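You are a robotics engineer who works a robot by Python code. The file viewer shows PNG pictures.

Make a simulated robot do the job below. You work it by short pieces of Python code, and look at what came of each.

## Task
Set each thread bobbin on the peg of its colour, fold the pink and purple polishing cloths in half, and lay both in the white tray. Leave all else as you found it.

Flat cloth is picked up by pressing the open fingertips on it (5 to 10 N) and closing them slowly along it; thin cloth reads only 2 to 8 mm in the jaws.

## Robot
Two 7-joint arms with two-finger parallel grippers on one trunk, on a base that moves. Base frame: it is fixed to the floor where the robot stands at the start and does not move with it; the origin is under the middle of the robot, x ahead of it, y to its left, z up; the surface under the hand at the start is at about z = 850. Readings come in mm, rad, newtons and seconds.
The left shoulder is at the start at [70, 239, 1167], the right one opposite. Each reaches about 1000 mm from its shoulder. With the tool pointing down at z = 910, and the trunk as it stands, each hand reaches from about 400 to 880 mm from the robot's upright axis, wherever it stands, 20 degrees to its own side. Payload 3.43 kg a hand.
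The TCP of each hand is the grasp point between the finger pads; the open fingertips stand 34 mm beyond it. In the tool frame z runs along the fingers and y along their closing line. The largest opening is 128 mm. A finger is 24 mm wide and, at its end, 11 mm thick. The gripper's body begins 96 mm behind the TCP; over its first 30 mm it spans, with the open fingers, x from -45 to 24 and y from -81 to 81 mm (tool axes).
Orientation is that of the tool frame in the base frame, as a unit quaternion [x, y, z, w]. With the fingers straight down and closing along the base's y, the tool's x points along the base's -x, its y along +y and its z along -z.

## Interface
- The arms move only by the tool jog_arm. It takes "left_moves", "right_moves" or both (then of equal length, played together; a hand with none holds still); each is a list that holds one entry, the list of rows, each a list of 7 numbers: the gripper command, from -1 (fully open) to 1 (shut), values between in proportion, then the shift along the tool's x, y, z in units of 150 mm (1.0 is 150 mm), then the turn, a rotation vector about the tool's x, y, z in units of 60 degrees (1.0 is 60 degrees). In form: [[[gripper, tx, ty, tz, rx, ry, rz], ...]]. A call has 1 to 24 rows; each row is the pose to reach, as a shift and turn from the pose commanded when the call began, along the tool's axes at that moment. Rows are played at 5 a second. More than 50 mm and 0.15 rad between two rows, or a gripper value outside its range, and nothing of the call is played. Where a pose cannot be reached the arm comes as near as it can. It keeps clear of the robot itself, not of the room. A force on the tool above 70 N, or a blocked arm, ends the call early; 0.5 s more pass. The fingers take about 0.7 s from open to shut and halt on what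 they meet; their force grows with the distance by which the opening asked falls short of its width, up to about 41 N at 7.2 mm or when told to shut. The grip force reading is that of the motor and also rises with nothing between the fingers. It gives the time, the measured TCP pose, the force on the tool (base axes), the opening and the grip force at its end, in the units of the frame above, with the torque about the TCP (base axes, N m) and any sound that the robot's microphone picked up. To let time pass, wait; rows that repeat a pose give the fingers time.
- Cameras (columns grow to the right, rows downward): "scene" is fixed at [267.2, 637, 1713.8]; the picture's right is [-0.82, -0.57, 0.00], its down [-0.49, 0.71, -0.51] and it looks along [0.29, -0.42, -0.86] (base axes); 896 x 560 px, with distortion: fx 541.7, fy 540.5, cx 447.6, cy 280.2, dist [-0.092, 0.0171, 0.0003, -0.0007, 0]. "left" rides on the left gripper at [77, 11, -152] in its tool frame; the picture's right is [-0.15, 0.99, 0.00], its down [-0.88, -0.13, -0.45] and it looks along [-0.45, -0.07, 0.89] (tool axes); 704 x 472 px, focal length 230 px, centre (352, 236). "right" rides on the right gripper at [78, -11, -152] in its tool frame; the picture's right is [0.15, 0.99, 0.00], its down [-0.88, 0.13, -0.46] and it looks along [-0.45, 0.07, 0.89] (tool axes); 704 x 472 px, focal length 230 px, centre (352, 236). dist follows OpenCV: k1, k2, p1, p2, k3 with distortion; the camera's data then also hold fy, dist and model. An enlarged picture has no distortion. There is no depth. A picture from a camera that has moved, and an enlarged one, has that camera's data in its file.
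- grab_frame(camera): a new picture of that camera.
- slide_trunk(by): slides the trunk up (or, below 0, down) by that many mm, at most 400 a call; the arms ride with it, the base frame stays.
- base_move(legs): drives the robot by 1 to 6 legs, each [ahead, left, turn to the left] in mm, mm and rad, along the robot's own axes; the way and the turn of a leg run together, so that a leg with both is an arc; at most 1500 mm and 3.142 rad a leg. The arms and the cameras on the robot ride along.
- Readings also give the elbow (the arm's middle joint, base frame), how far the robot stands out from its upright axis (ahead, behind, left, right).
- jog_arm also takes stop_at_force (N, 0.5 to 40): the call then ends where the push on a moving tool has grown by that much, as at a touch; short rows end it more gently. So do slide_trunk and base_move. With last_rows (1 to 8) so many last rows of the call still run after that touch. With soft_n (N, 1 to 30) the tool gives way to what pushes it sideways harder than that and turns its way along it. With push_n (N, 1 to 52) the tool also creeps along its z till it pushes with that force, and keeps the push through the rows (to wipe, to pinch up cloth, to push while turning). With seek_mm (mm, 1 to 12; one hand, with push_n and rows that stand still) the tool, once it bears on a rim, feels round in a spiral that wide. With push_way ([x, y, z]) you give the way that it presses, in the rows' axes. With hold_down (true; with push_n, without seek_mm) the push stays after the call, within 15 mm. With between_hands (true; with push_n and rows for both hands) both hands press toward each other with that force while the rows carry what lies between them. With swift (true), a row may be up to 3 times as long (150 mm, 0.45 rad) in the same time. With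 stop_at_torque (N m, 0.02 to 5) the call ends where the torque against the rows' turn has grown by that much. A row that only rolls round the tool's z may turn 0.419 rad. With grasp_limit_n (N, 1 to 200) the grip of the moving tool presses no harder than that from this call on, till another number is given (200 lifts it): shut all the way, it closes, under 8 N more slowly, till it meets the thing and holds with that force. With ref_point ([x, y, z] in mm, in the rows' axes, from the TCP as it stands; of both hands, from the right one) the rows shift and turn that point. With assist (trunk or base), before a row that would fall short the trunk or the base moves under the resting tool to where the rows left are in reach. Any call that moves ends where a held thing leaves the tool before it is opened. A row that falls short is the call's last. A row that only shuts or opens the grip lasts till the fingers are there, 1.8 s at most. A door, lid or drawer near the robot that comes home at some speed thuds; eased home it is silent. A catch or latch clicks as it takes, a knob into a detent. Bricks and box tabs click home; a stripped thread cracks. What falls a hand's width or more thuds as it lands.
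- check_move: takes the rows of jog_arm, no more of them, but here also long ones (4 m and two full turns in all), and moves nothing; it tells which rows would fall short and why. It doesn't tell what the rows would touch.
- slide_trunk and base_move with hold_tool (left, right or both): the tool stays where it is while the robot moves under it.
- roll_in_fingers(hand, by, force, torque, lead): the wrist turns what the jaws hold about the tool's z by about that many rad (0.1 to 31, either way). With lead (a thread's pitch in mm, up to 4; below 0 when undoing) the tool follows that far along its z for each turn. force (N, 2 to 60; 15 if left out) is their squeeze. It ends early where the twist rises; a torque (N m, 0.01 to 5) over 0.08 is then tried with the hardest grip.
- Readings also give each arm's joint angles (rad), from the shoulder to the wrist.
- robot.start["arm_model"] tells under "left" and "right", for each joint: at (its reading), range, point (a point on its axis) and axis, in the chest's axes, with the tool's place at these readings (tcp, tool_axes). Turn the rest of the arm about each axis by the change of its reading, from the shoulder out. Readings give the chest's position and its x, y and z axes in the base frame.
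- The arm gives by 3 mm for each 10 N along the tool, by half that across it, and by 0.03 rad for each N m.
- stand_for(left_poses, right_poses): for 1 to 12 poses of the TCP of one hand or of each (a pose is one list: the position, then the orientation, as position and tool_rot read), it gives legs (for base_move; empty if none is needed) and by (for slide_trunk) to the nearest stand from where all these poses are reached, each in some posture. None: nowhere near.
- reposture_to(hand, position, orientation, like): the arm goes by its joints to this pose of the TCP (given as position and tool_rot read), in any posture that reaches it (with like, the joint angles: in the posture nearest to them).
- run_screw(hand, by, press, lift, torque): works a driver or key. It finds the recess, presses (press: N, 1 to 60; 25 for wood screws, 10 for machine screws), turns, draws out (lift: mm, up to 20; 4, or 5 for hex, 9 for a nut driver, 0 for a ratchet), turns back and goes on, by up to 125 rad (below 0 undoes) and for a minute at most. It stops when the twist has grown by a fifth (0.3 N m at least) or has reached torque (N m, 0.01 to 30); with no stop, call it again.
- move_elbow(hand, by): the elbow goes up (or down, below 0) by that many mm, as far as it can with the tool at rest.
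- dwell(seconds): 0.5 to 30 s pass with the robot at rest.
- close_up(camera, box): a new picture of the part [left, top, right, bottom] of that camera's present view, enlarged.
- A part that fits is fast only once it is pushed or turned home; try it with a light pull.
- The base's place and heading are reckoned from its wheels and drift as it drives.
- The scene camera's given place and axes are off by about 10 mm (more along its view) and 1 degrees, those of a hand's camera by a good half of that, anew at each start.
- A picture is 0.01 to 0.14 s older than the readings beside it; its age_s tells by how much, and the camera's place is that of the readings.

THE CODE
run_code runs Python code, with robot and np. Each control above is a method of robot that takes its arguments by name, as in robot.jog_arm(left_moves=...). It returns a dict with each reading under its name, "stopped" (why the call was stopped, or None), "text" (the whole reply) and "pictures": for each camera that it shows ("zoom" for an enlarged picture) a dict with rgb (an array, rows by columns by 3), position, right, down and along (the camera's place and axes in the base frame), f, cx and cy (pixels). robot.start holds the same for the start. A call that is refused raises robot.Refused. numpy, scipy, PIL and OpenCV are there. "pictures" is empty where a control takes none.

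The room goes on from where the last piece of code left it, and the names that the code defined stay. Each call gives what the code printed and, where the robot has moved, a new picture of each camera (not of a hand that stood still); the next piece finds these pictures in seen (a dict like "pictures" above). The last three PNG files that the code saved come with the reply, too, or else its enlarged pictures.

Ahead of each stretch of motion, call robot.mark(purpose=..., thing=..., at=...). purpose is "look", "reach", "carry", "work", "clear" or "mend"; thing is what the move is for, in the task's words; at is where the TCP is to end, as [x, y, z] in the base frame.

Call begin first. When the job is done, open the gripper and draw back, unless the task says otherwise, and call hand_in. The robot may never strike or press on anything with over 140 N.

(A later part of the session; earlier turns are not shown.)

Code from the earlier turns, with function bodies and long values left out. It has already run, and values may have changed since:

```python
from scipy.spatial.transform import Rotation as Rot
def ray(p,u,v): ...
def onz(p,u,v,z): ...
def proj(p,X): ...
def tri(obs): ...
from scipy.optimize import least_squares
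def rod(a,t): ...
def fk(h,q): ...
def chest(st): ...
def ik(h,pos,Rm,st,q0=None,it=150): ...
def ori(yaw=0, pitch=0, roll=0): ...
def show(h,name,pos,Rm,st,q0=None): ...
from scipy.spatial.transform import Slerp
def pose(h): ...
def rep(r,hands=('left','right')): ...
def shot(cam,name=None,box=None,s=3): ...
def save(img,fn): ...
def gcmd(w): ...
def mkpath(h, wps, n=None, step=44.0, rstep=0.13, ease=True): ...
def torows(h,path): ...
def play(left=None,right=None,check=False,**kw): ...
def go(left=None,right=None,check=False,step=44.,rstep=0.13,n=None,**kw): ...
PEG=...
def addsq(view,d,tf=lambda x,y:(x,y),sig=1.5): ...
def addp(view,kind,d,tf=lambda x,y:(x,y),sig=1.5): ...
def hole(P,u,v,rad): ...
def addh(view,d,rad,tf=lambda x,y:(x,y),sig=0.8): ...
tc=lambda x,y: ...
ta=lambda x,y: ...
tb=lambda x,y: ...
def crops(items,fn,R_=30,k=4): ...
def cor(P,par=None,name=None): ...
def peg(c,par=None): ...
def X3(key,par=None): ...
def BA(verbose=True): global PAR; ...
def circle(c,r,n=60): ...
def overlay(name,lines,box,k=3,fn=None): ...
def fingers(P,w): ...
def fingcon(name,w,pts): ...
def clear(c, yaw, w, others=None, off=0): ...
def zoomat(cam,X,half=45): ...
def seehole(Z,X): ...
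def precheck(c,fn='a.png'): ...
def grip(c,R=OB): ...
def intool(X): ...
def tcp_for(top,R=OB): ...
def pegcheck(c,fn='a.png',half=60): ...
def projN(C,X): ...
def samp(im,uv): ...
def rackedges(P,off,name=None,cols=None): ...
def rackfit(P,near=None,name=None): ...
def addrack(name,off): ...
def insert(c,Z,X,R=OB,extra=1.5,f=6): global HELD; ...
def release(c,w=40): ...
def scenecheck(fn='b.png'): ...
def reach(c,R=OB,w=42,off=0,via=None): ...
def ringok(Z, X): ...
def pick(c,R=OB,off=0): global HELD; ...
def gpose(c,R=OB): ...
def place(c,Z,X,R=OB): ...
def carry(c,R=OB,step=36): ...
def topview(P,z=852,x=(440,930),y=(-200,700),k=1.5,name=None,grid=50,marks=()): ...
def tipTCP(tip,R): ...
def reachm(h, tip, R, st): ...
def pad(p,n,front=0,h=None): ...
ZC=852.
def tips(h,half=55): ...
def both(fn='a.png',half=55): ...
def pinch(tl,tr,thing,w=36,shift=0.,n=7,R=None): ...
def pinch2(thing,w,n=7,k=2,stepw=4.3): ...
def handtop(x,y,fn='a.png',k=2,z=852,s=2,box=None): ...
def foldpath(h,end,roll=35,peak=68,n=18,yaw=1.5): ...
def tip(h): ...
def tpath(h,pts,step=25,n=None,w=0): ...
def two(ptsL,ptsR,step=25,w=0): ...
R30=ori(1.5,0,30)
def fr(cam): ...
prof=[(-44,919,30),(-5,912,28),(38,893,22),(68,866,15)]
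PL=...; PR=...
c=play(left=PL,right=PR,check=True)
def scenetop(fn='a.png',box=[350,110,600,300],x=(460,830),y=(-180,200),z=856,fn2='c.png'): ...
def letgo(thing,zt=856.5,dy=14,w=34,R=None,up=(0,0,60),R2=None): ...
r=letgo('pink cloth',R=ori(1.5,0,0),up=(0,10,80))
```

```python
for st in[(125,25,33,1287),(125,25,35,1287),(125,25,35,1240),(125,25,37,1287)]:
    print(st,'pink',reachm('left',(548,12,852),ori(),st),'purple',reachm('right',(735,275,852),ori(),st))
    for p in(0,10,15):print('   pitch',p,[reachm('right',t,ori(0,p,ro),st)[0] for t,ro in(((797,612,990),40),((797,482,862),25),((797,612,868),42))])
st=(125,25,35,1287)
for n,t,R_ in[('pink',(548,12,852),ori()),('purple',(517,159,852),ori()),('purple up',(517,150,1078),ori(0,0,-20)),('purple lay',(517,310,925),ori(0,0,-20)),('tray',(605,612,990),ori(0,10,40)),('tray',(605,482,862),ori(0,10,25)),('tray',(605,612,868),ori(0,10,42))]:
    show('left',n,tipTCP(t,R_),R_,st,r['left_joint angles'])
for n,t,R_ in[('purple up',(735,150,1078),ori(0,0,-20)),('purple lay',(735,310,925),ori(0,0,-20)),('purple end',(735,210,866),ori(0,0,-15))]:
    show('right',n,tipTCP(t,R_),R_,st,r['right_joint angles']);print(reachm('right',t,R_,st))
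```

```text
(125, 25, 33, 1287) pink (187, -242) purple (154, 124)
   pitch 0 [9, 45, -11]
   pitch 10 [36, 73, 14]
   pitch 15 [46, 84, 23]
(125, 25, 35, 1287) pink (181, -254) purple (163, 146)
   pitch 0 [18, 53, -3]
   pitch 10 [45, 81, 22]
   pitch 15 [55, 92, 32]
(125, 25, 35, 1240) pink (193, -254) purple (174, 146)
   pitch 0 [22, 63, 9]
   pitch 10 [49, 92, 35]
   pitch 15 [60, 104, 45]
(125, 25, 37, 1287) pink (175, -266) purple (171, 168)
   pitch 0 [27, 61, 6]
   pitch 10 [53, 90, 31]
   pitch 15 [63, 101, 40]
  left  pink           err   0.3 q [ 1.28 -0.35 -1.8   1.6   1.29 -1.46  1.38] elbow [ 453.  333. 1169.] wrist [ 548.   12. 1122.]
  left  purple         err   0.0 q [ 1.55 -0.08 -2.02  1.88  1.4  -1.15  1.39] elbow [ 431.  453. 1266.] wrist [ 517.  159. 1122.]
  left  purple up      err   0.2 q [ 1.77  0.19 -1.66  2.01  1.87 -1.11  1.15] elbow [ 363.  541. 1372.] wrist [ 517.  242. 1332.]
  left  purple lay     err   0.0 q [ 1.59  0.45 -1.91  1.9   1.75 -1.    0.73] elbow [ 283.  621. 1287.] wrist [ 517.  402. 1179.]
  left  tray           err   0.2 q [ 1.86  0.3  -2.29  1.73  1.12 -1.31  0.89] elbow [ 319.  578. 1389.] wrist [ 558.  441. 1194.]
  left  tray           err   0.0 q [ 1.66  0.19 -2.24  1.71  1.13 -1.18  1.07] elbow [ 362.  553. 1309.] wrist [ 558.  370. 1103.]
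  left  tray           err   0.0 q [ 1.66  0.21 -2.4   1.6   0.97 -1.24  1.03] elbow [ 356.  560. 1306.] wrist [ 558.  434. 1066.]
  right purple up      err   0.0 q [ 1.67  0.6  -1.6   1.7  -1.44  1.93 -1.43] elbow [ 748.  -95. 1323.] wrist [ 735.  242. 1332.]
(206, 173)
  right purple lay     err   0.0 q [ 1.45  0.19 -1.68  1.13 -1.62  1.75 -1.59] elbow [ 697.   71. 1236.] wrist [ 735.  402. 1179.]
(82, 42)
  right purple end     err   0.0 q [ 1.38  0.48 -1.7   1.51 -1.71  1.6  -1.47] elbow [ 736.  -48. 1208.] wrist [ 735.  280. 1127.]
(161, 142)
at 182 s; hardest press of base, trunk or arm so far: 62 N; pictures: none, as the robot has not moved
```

```python
th=np.radians(34);D=np.array([48,28.]);al=Rot.from_euler('z',-th/2).as_matrix()[:2,:2]@D/(np.sin(th/2)/(th/2));print(al)
robot.mark(purpose='reach',thing='purple cloth',at=pose('left')[0].tolist())
r=rep(robot.base_move(legs=[[float(al[0]),float(al[1]),float(th)]],hold_tool='both'));print(r['text'])
handtop((460,830),(-50,430),fn='b.png',z=852,k=1.7);
Zr=shot('right',box=[130,190,400,320],s=4);off=rackfit(Zr);save(topview(Zr,z=862,x=(780,930),y=(-160,140),k=3,marks=[X3(('sq',c,-1,b)) for c in PEG for b in(-1,1)]),'a.png')
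```

```text
[54.9 12.9]
t 187.5 stopped None
  left [534.2, 86.9, 970.0] [-0.004, 1.0, -0.001, -0.003] F [-0.3, -0.2, 0.4] w 34.2 gf 0.1 elb [463.0, 398.0, 1322.0]
  right [749.6, 72.7, 970.1] [-0.004, 1.0, 0.0, 0.0] F [0.5, -0.4, 0.4] w 36.6 gf 0.2 elb [724.0, -264.0, 1242.0]
clock: 187.5
left_position: [534.2, 86.9, 970.0]
left_tool_rot: [-0.004, 1.0, -0.001, -0.003]
left_contact_force: [-0.3, -0.2, 0.4]
left_torque: [0.06, -0.07, 0.01]
left_gripper_width: 34.2
left_gripper_force: 0.1
left_joint angles: [1.676, -0.182, -1.881, 1.869, 1.576, -1.227, 1.47]
left_elbow: [463.0, 398.0, 1322.0]
right_position: [749.6, 72.7, 970.1]
right_tool_rot: [-0.004, 1.0, 0.0, 0.0]
right_contact_force: [0.5, -0.4, 0.4]
right_torque: [0.05, 0.11, 0.0]
right_gripper_width: 36.6
right_gripper_force: 0.2
right_joint angles: [1.403, 0.939, -1.567, 1.967, -1.716, 1.489, -1.543]
right_elbow: [724.0, -264.0, 1242.0]
trunk travel left (down, up): [-768.0, 172.0]
robot x, y, heading: [127.6, 27.0, 0.572]
stands out: [600.0, 300.0, 310.0, 640.0]
chest position: [132.9, 25.3, 1287.7]
chest axes: [[0.8402, 0.5422, -0.0039], [-0.5422, 0.8402, 0.0019], [0.0043, 0.0005, 1.0]]
hardest press of base, trunk or arm so far: 62 N
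stops so far: 2
rack offset [-0.64, -0.02] n 66 [66.   2.1] mad 0.64
at 187 s; hardest press of base, trunk or arm so far: 62 N; pictures: scene, right, left, b.png, a.png
```

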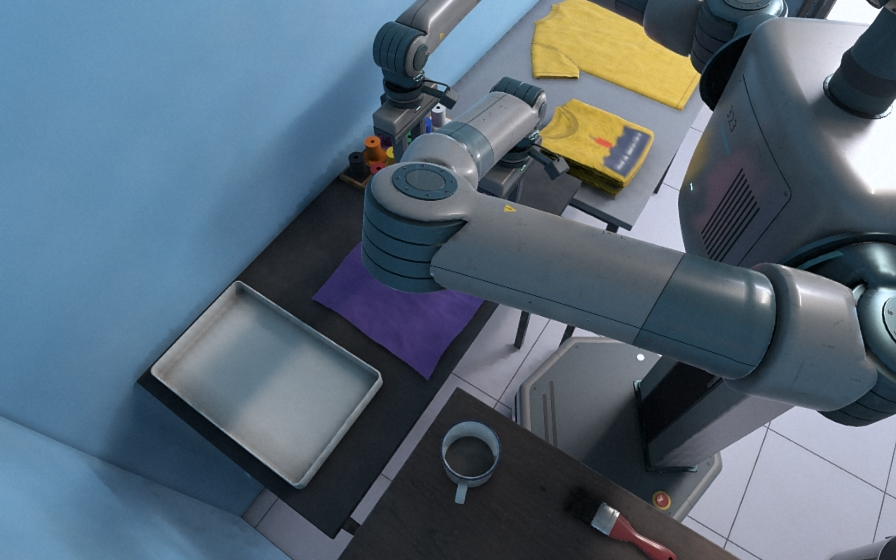

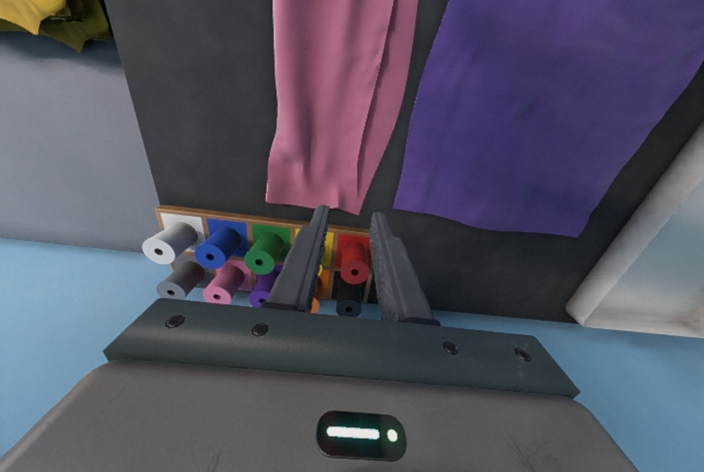

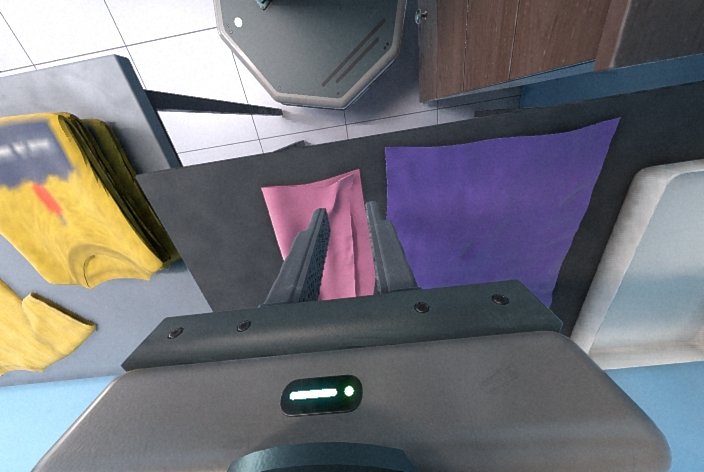

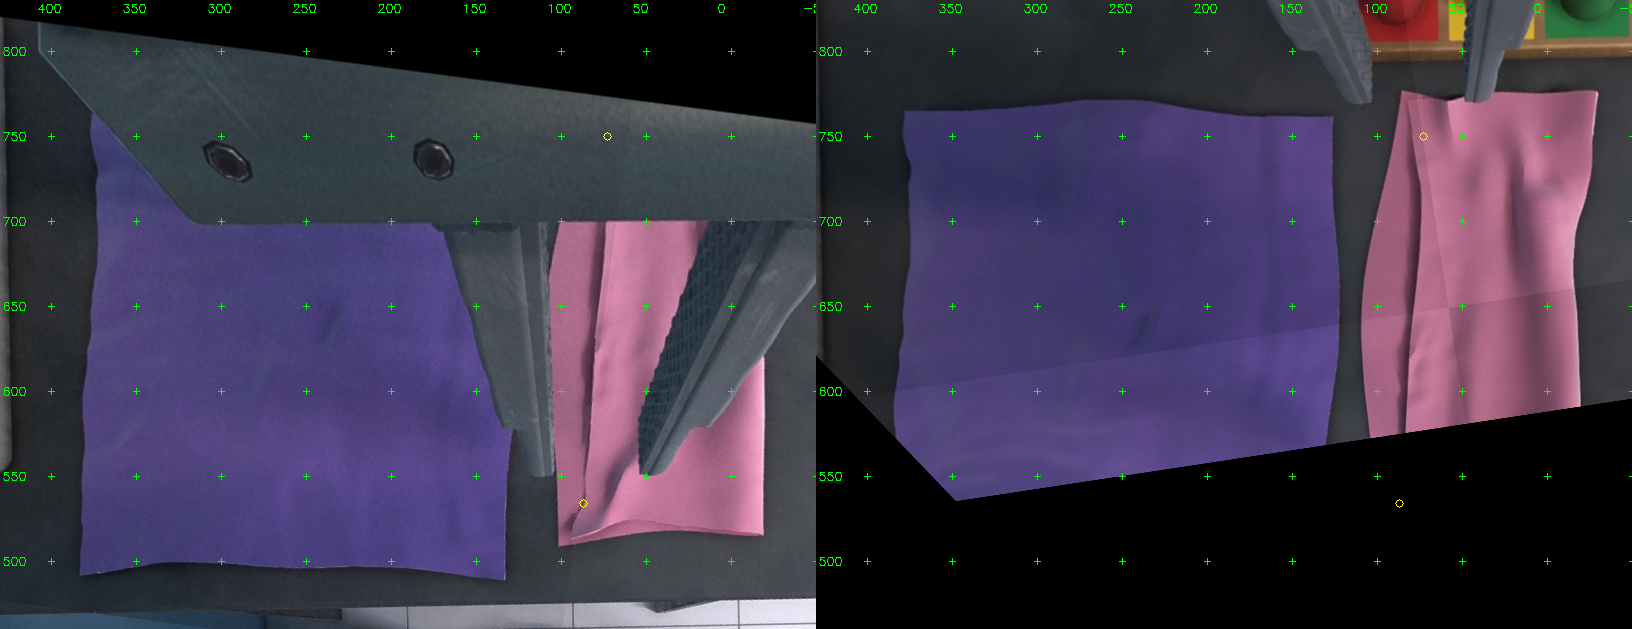

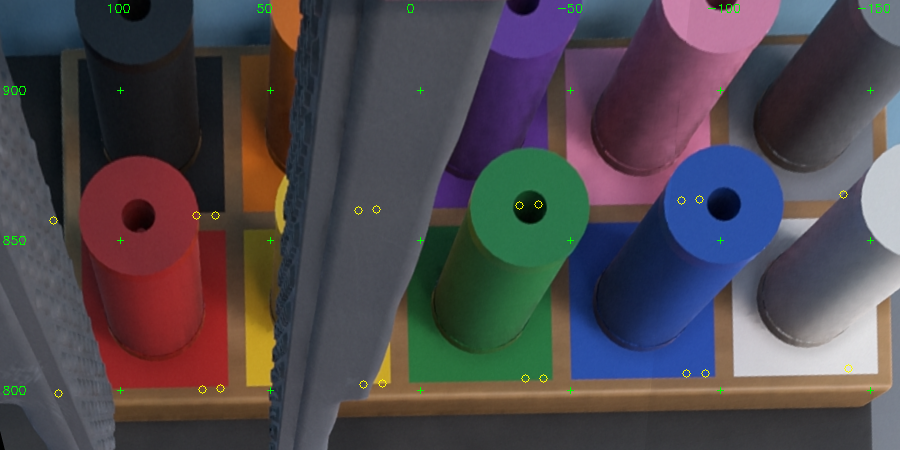

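```python
old=np.array([(486.8,137.9),(487,388.7),(759.5,134.4),(759,385.8),(807.2,-142.9)]);new=np.array([(489,133),(492,383),(761.5,126),(765,377.5),(805.5,-152)])
f=lambda p,X:X@Rot.from_euler('z',p[0]).as_matrix()[:2,:2].T+p[1:]
T2=least_squares(lambda p:(f(p,old)-new).ravel(),[0,0,0]).x;print(T2*[1000,1,1],f(T2,old)-new)
RT=Rot.from_euler('z',T2[0]).as_matrix();o2n=lambda X:RT@np.array(X,float)+[T2[1],T2[2],0]
cor0=cor
def cor(P,par=None,name=None):
    Q=cor0(P,par,name)
    if P['cam']=='scene':
        Q['position']=o2n(Q['position'])
        for k in('right','down','along'):Q[k]=RT@Q[k]
    return Q
print('tray',[o2n(x) for x in[(879,446,882),(872,660,882),(542,646,882),(549,435,882)]])
RV=ori(-1,0,0)
pl=np.array([517,158.5,ZC+34+6]);pr=np.array([735,152,ZC+34+6])
robot.mark(purpose='reach',thing='purple cloth',at=pl.tolist())
r=go(left=[([520,148,925],RV,37.5),(pl,RV,37.5)],right=[([738,141,925],RV,36.6),(pr,RV,36.6)],step=32)
a,b=both()
save(np.hstack([topview(a,x=(470,570),y=(100,220),k=5,grid=20,marks=[pose('left')[0]]),topview(b,x=(690,790),y=(100,220),k=5,grid=20,marks=[pose('right')[0]])]),'b.png')
```

```text
[-12.9   0.4   1.2] [[-0.  -0.1]
 [ 0.4  0.6]
 [ 0.1 -0.2]
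 [-0.7 -0.3]
 [ 0.2 -0. ]]
tray [array([885.1, 435.9, 882. ]), array([880.8, 650. , 882. ]), array([550.7, 640.2, 882. ]), array([555. , 429.1, 882. ])]
t 189.7 stopped None
  left [516.5, 159.2, 891.7] [0.009, 1.0, 0.001, -0.001] F [-0.2, -0.1, 0.7] w 37.2 gf 0.2 elb [441.0, 454.0, 1276.0]
  right [734.8, 153.8, 891.7] [0.01, 1.0, 0.001, 0.0] F [0.8, -0.7, 0.1] w 36.6 gf 0.1 elb [734.0, -180.0, 1195.0]
at 190 s; hardest press of base, trunk or arm so far: 62 N; pictures: scene, right, left, a.png, b.png
```

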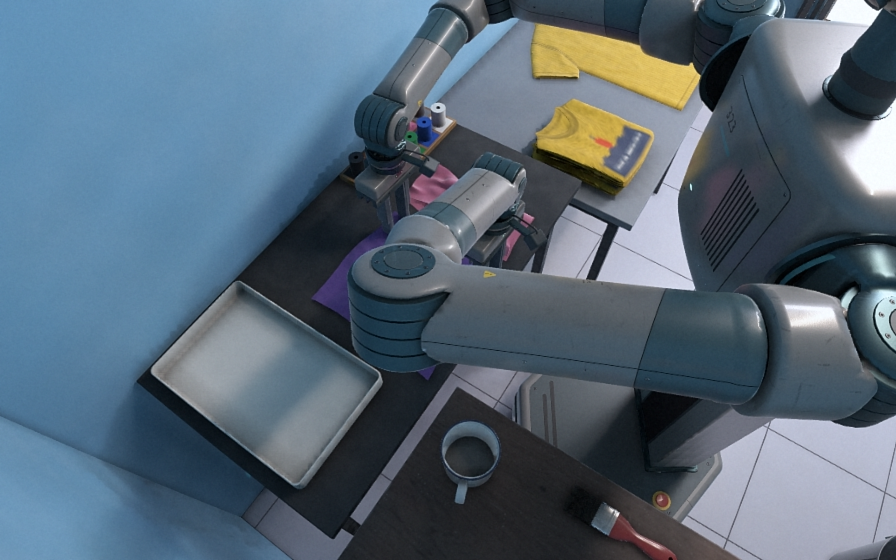

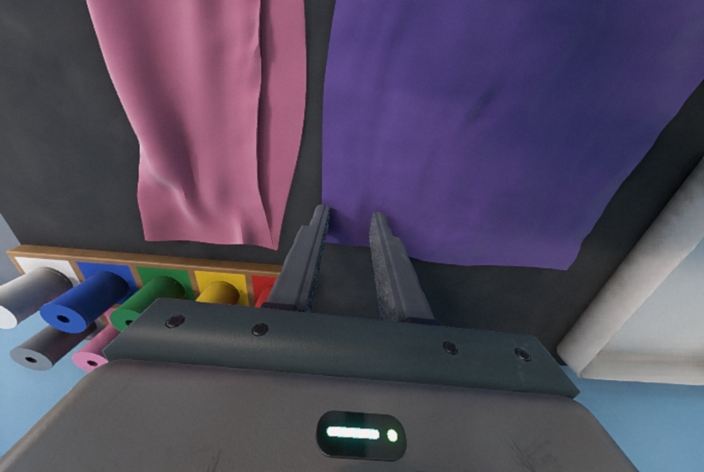

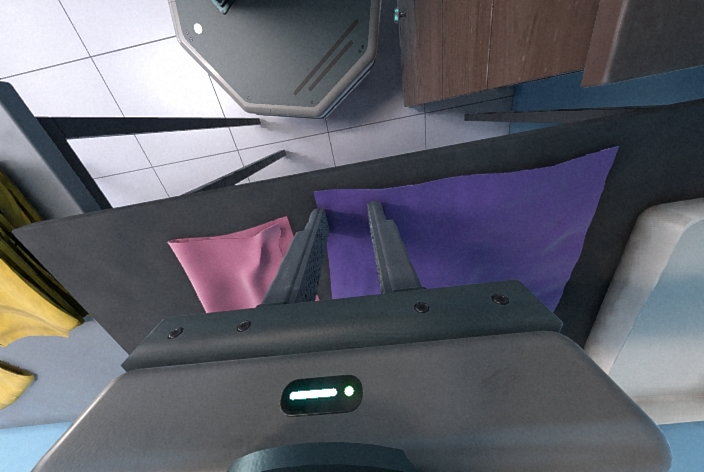

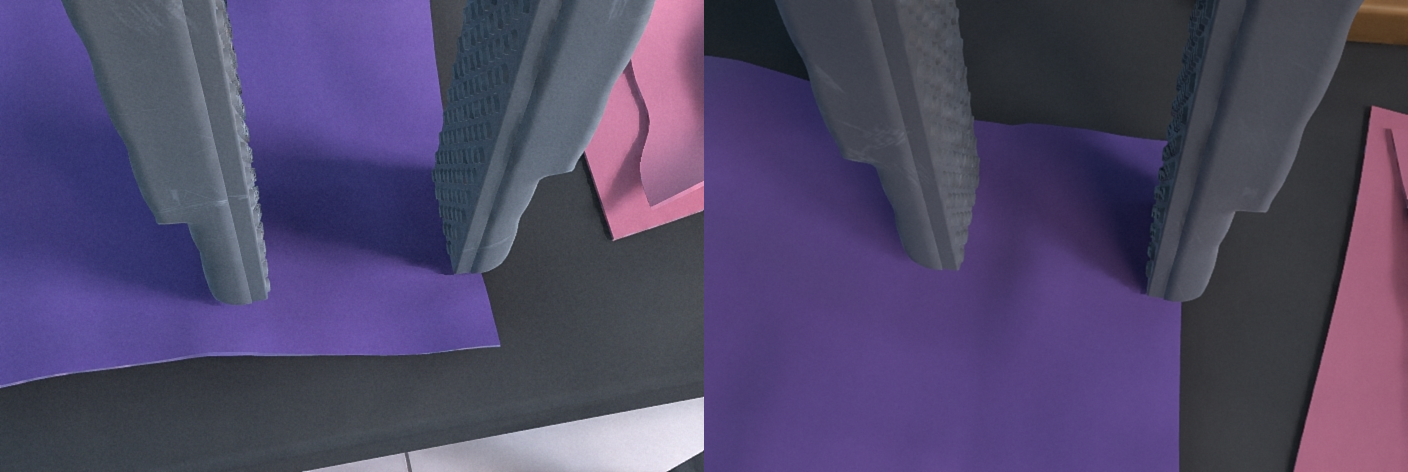

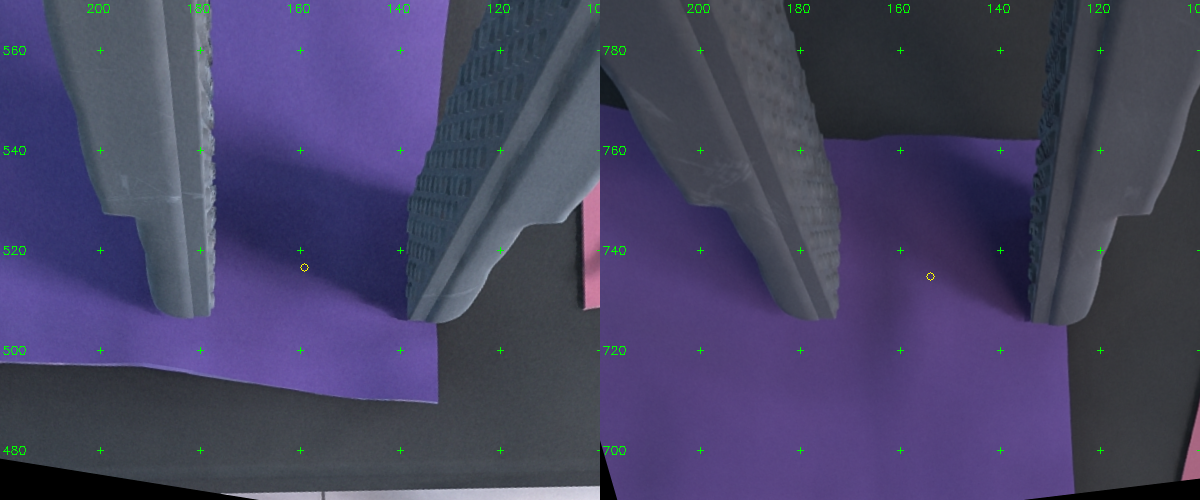

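```python
def pinch(tl,tr,thing,w=36.8,shift=0.,n=7,m=7,k=4):
    robot.mark(purpose='reach',thing=thing,at=list(map(float,tl)))
    ws=[w]*k+list(np.linspace(w,0,m+1)[1:])+[0]
    mk=lambda t,h:[(np.array(t)+[0,shift*(w-x)/w,0],pose(h)[1],x) for x in ws]
    return play(left=mk(tl,'left'),right=mk(tr,'right'),push_n=n,grasp_limit_n=200)
r=pinch([517,160.5,887],[735,154.5,887],'purple cloth',shift=9)
a,b=both()
```

```text
t 192.4 stopped None
  left [517.0, 166.7, 885.7] [0.011, 1.0, -0.001, 0.0] F [-0.3, -5.4, 6.9] w 0.0 gf 32.0 elb [437.0, 462.0, 1271.0]
  right [734.9, 161.7, 885.7] [0.011, 1.0, -0.002, -0.002] F [0.7, -4.8, 6.1] w 0.0 gf 31.9 elb [734.0, -169.0, 1191.0]
at 192 s; hardest press of base, trunk or arm so far: 62 N; pictures: scene, right, left, a.png
```

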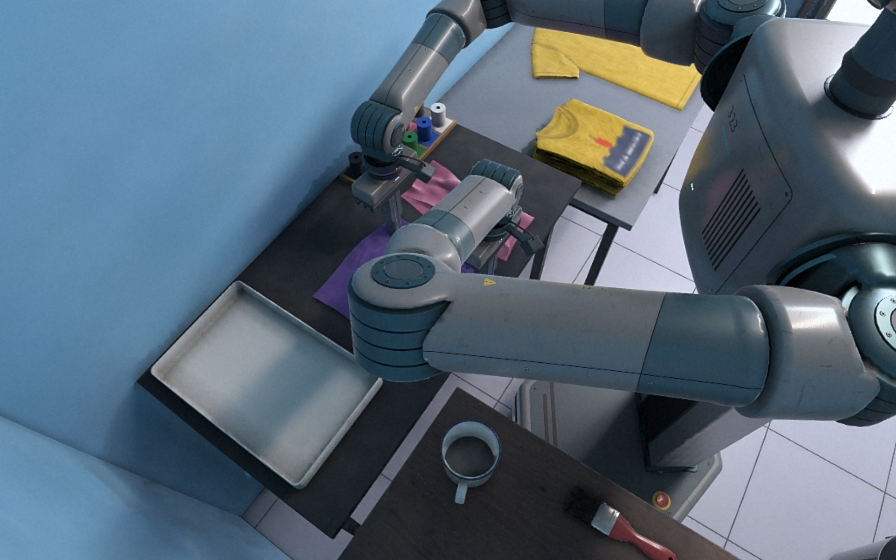

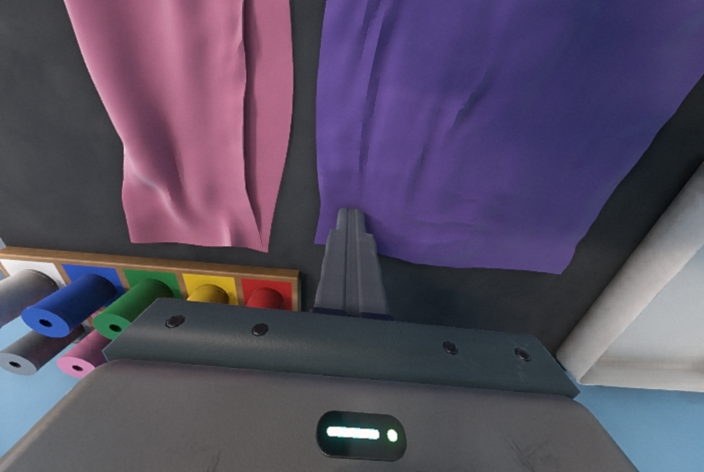

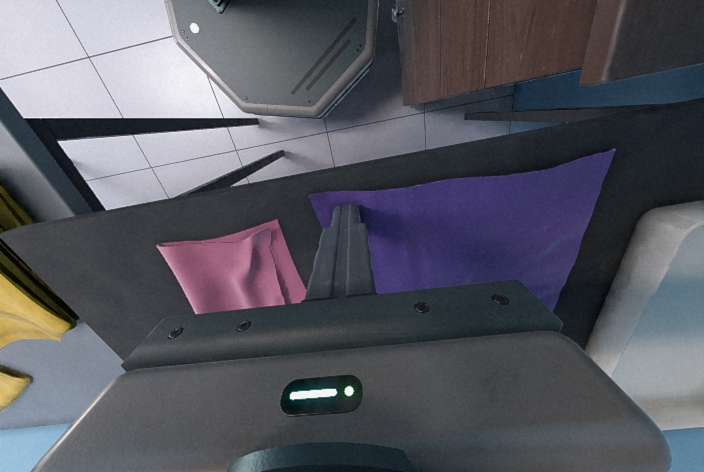

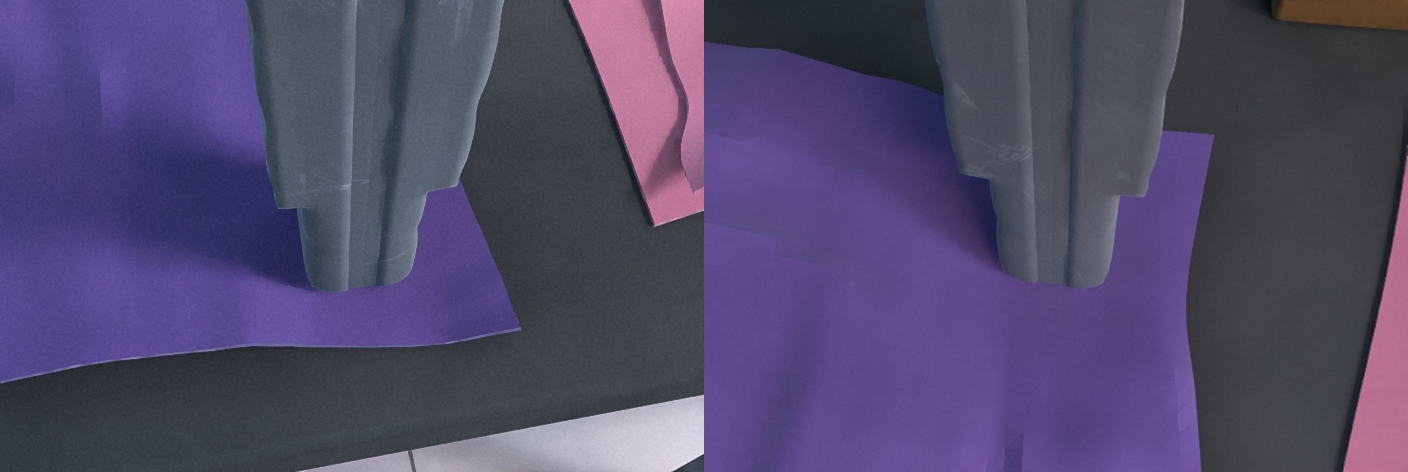

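```python
print('edges',onz(cor(a),704-497,472-262,852),onz(cor(b),704-(1187-704),472-290,852))
robot.mark(purpose='mend',thing='purple cloth',at=[517,168,886])
mk=lambda h,y:[(np.array([pose(h)[0][0],pose(h)[0][1],894.]),RV,0),(np.array([pose(h)[0][0],y,896.]),RV,25),(np.array([pose(h)[0][0],y,894.]),RV,44),(np.array([pose(h)[0][0],y,890.]),RV,44)]
r=play(left=mk('left',168),right=mk('right',162))
def squeeze(ws,n=8):
    mk=lambda h:[(*pose(h),x) for x in ws]
    return play(left=mk('left'),right=mk('right'),push_n=n)
r=squeeze([44]*5+[40.5,37,33.5,30])
a,b=both()
```

```text
edges [505.9 137.8 852. ] [725.6 134.2 852. ]
t 193.7 stopped None
  left [517.0, 171.0, 887.8] [0.004, 1.0, 0.001, -0.001] F [-0.2, -0.3, 0.8] w 44.4 gf 0.0 elb [436.0, 464.0, 1273.0]
  right [734.5, 164.0, 887.7] [0.007, 1.0, 0.001, 0.002] F [1.4, -0.9, -0.3] w 44.1 gf 0.1 elb [734.0, -170.0, 1192.0]
t 195.9 stopped None
  left [516.6, 170.1, 885.7] [0.005, 1.0, 0.001, 0.002] F [0.0, -1.3, 7.8] w 29.7 gf 2.3 elb [436.0, 464.0, 1270.0]
  right [734.7, 164.0, 885.6] [0.006, 1.0, 0.0, 0.002] F [0.6, -0.7, 7.7] w 29.4 gf 2.8 elb [733.0, -168.0, 1190.0]
at 196 s; hardest press of base, trunk or arm so far: 62 N; pictures: scene, right, left, a.png
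```

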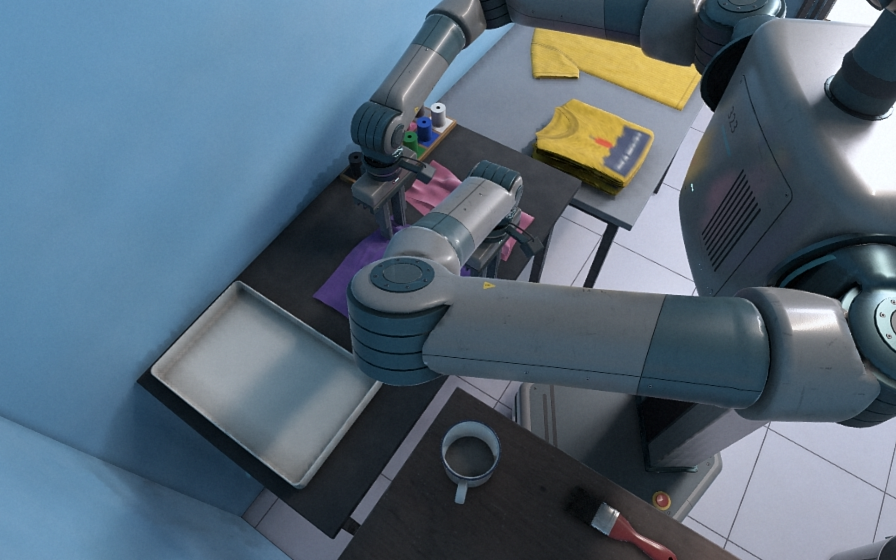

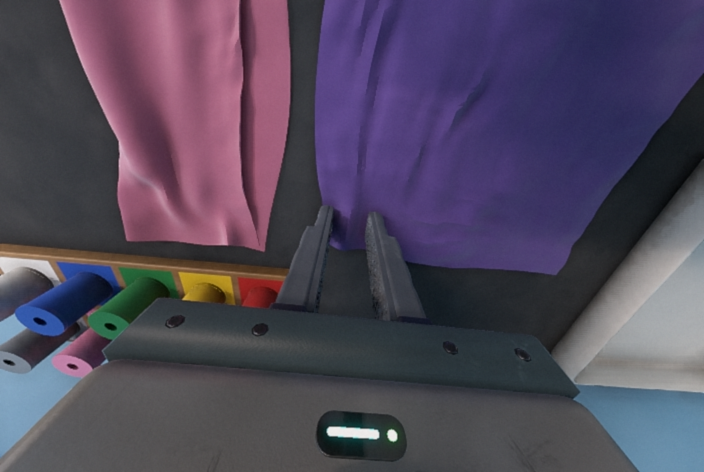

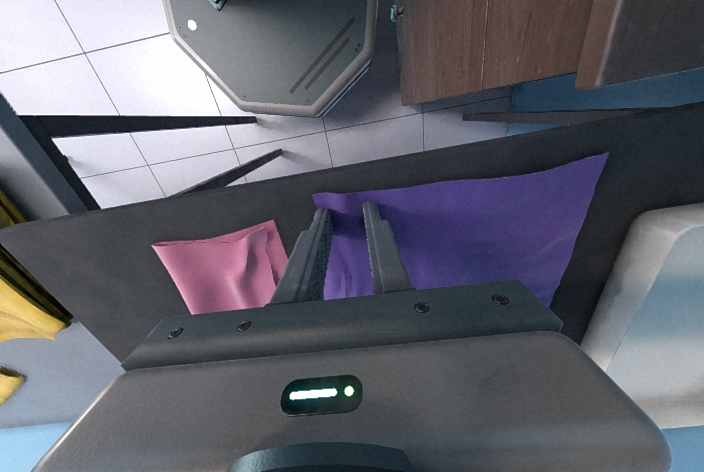

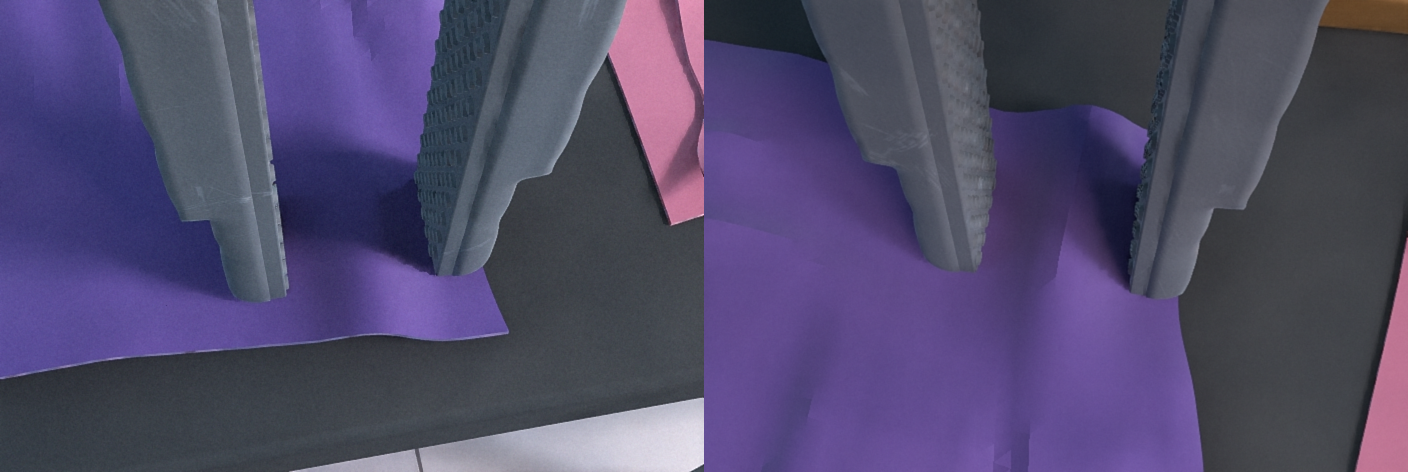

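```python
robot.mark(purpose='reach',thing='purple cloth',at=pose('left')[0].tolist())
r=squeeze([29.5,26,22.5,19,15.5,12,6,0,0])
a,b=both()
```

```text
t 198.0 stopped None
  left [516.8, 170.1, 885.7] [0.008, 1.0, -0.001, 0.001] F [0.0, -0.3, 7.7] w 2.4 gf 40.5 elb [436.0, 465.0, 1270.0]
  right [734.4, 163.4, 885.6] [0.004, 1.0, 0.0, 0.005] F [1.0, -1.0, 8.0] w 2.4 gf 41.1 elb [733.0, -169.0, 1190.0]
at 198 s; hardest press of base, trunk or arm so far: 62 N; pictures: scene, right, left, a.png
```

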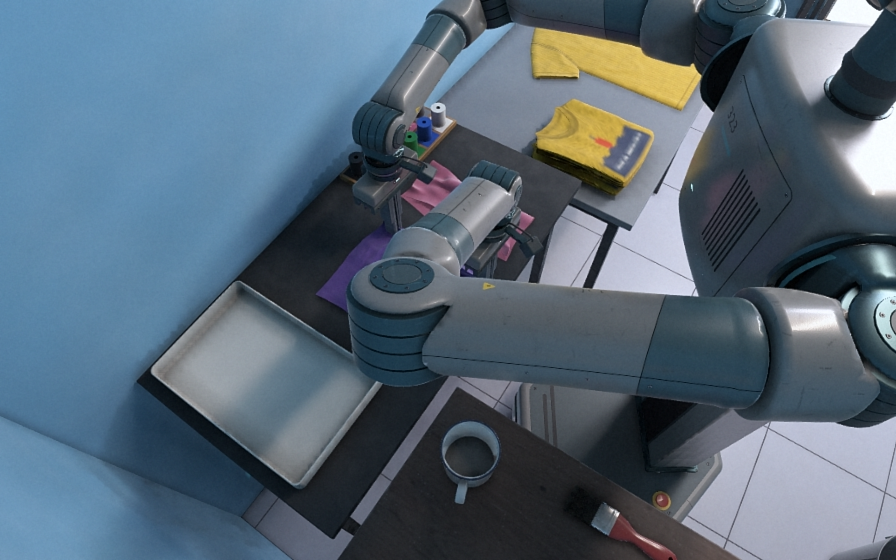

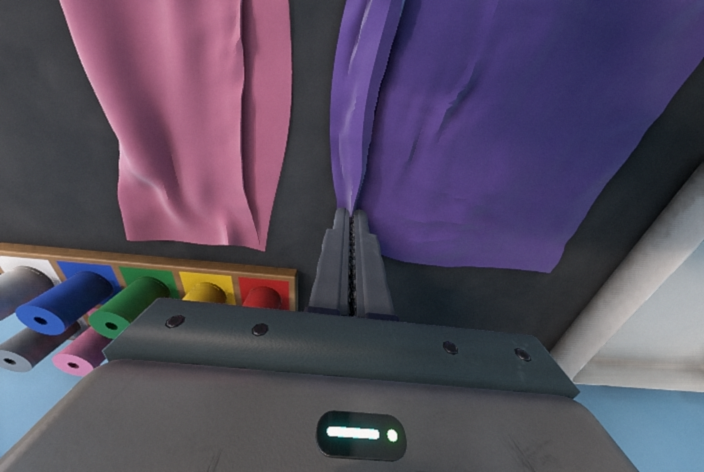

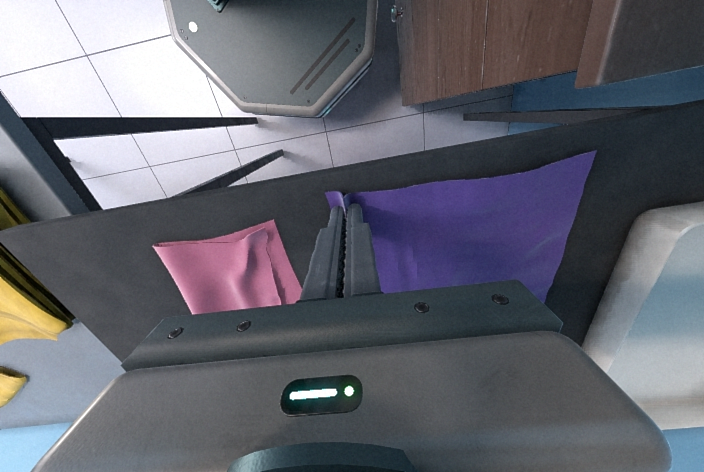

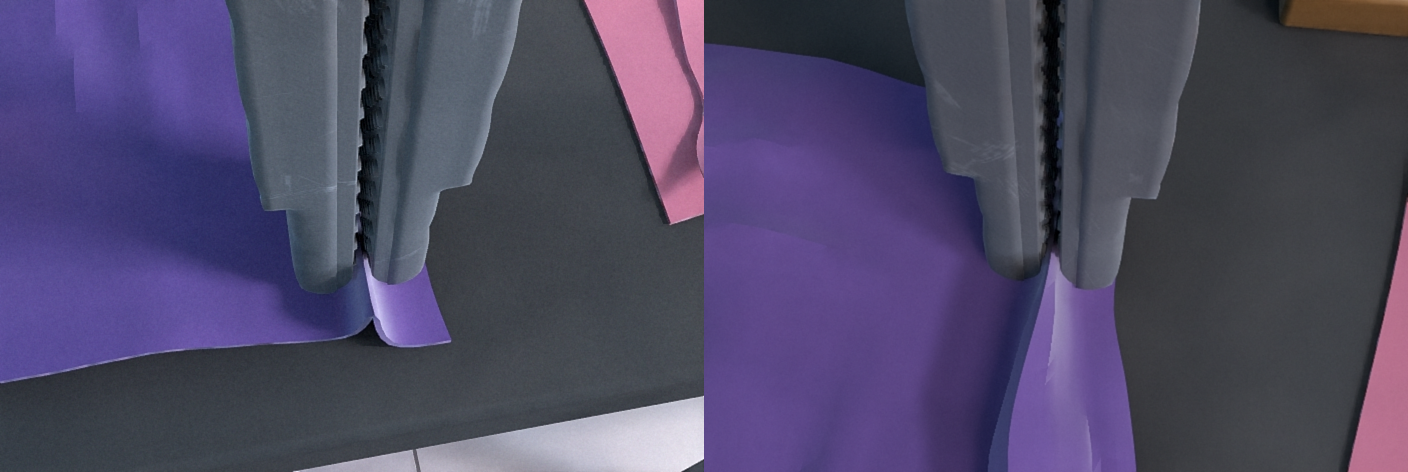

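```python
RM=ori(-1,0,-10)
prof=[(172,900),(172,990),(160,1050),(148,1070)]
PL,PR=two([([x,y,z],RM) for x,(y,z) in zip((518,521,523,523),prof)],[([x+217.6,y-4,z],RM) for x,(y,z) in zip((518,521,523,523),prof)],step=21)
c=play(left=PL,right=PR,check=True);print(len(PL))
if 'every row' in c['text']:
    robot.mark(purpose='work',thing='purple cloth',at=PL[-1][0].tolist())
    r=play(left=PL,right=PR)
    A=shot('left',box=[150,0,600,330],s=2);B=shot('right',box=[150,0,600,330],s=2);save(np.hstack([A['rgb'],B['rgb']]),'a.png')
```

```text
every row is in reach
12
t 200.9 stopped None
  left [523.5, 153.6, 1099.9] [0.007, 0.996, -0.085, -0.001] F [0.2, 0.4, -0.1] w 2.4 gf 40.8 elb [397.0, 501.0, 1400.0]
  right [742.0, 149.4, 1100.1] [0.009, 0.996, -0.084, -0.004] F [0.4, -0.4, -0.2] w 2.4 gf 40.9 elb [744.0, -151.0, 1323.0]
at 205 s; hardest press of base, trunk or arm so far: 62 N; pictures: scene, right, left, a.png
```

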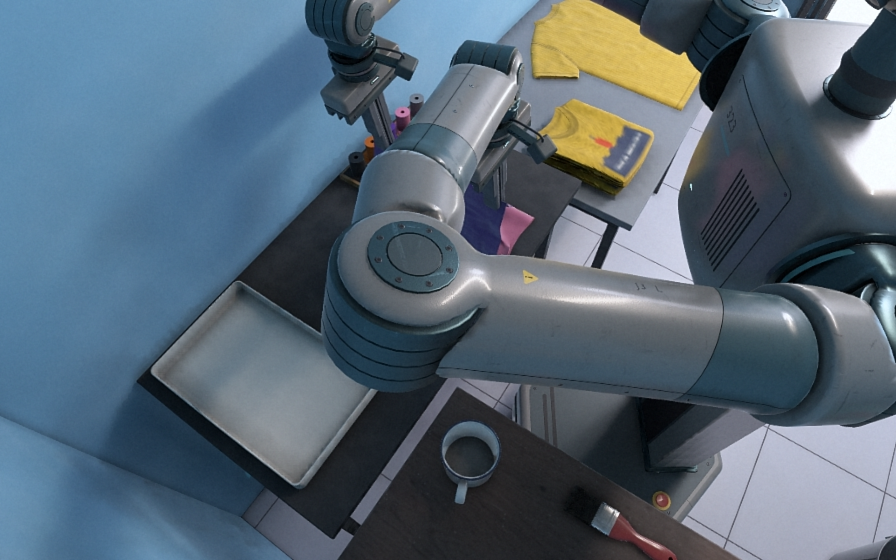

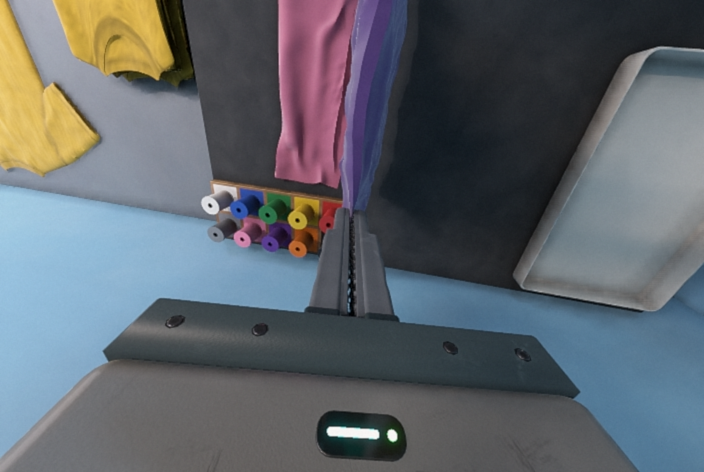

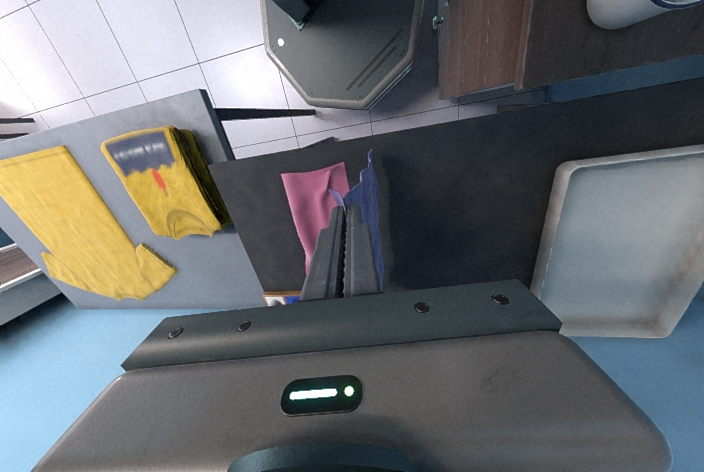

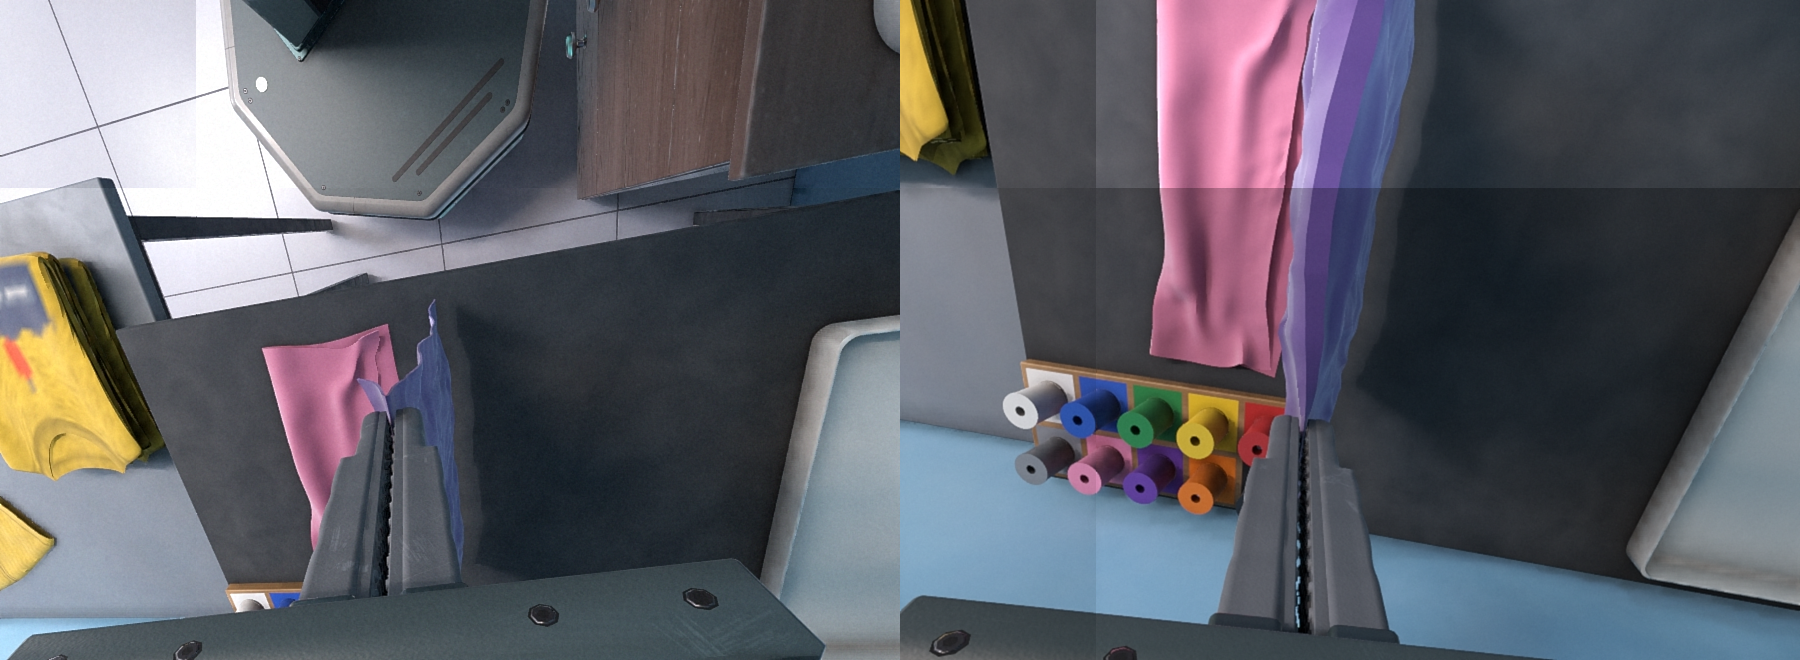

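```python
prof=[(169,1056),(205,1038),(266,980),(325,921)]
PL,PR=two([([x,y,z],RM) for x,(y,z) in zip((525,526,527,528),prof)],[([x+218,y-4,z],RM) for x,(y,z) in zip((525,526,527,528),prof)],step=17)
c=play(left=PL,right=PR,check=True);print(len(PL))
if 'every row' in c['text']:
    robot.mark(purpose='work',thing='purple cloth',at=PL[-1][0].tolist())
    r=play(left=PL,right=PR)
    handtop((460,830),(60,440),fn='b.png');
```

```text
every row is in reach
15
t 208.8 stopped None
  left [527.3, 332.0, 954.4] [0.007, 0.996, -0.085, -0.001] F [0.4, 0.3, 0.3] w 2.4 gf 41.2 elb [311.0, 610.0, 1296.0]
  right [746.6, 327.8, 953.7] [0.009, 0.996, -0.087, -0.003] F [0.4, -0.9, -0.5] w 2.4 gf 41.2 elb [707.0, 32.0, 1238.0]
at 209 s; hardest press of base, trunk or arm so far: 62 N; pictures: scene, right, left, b.png
```

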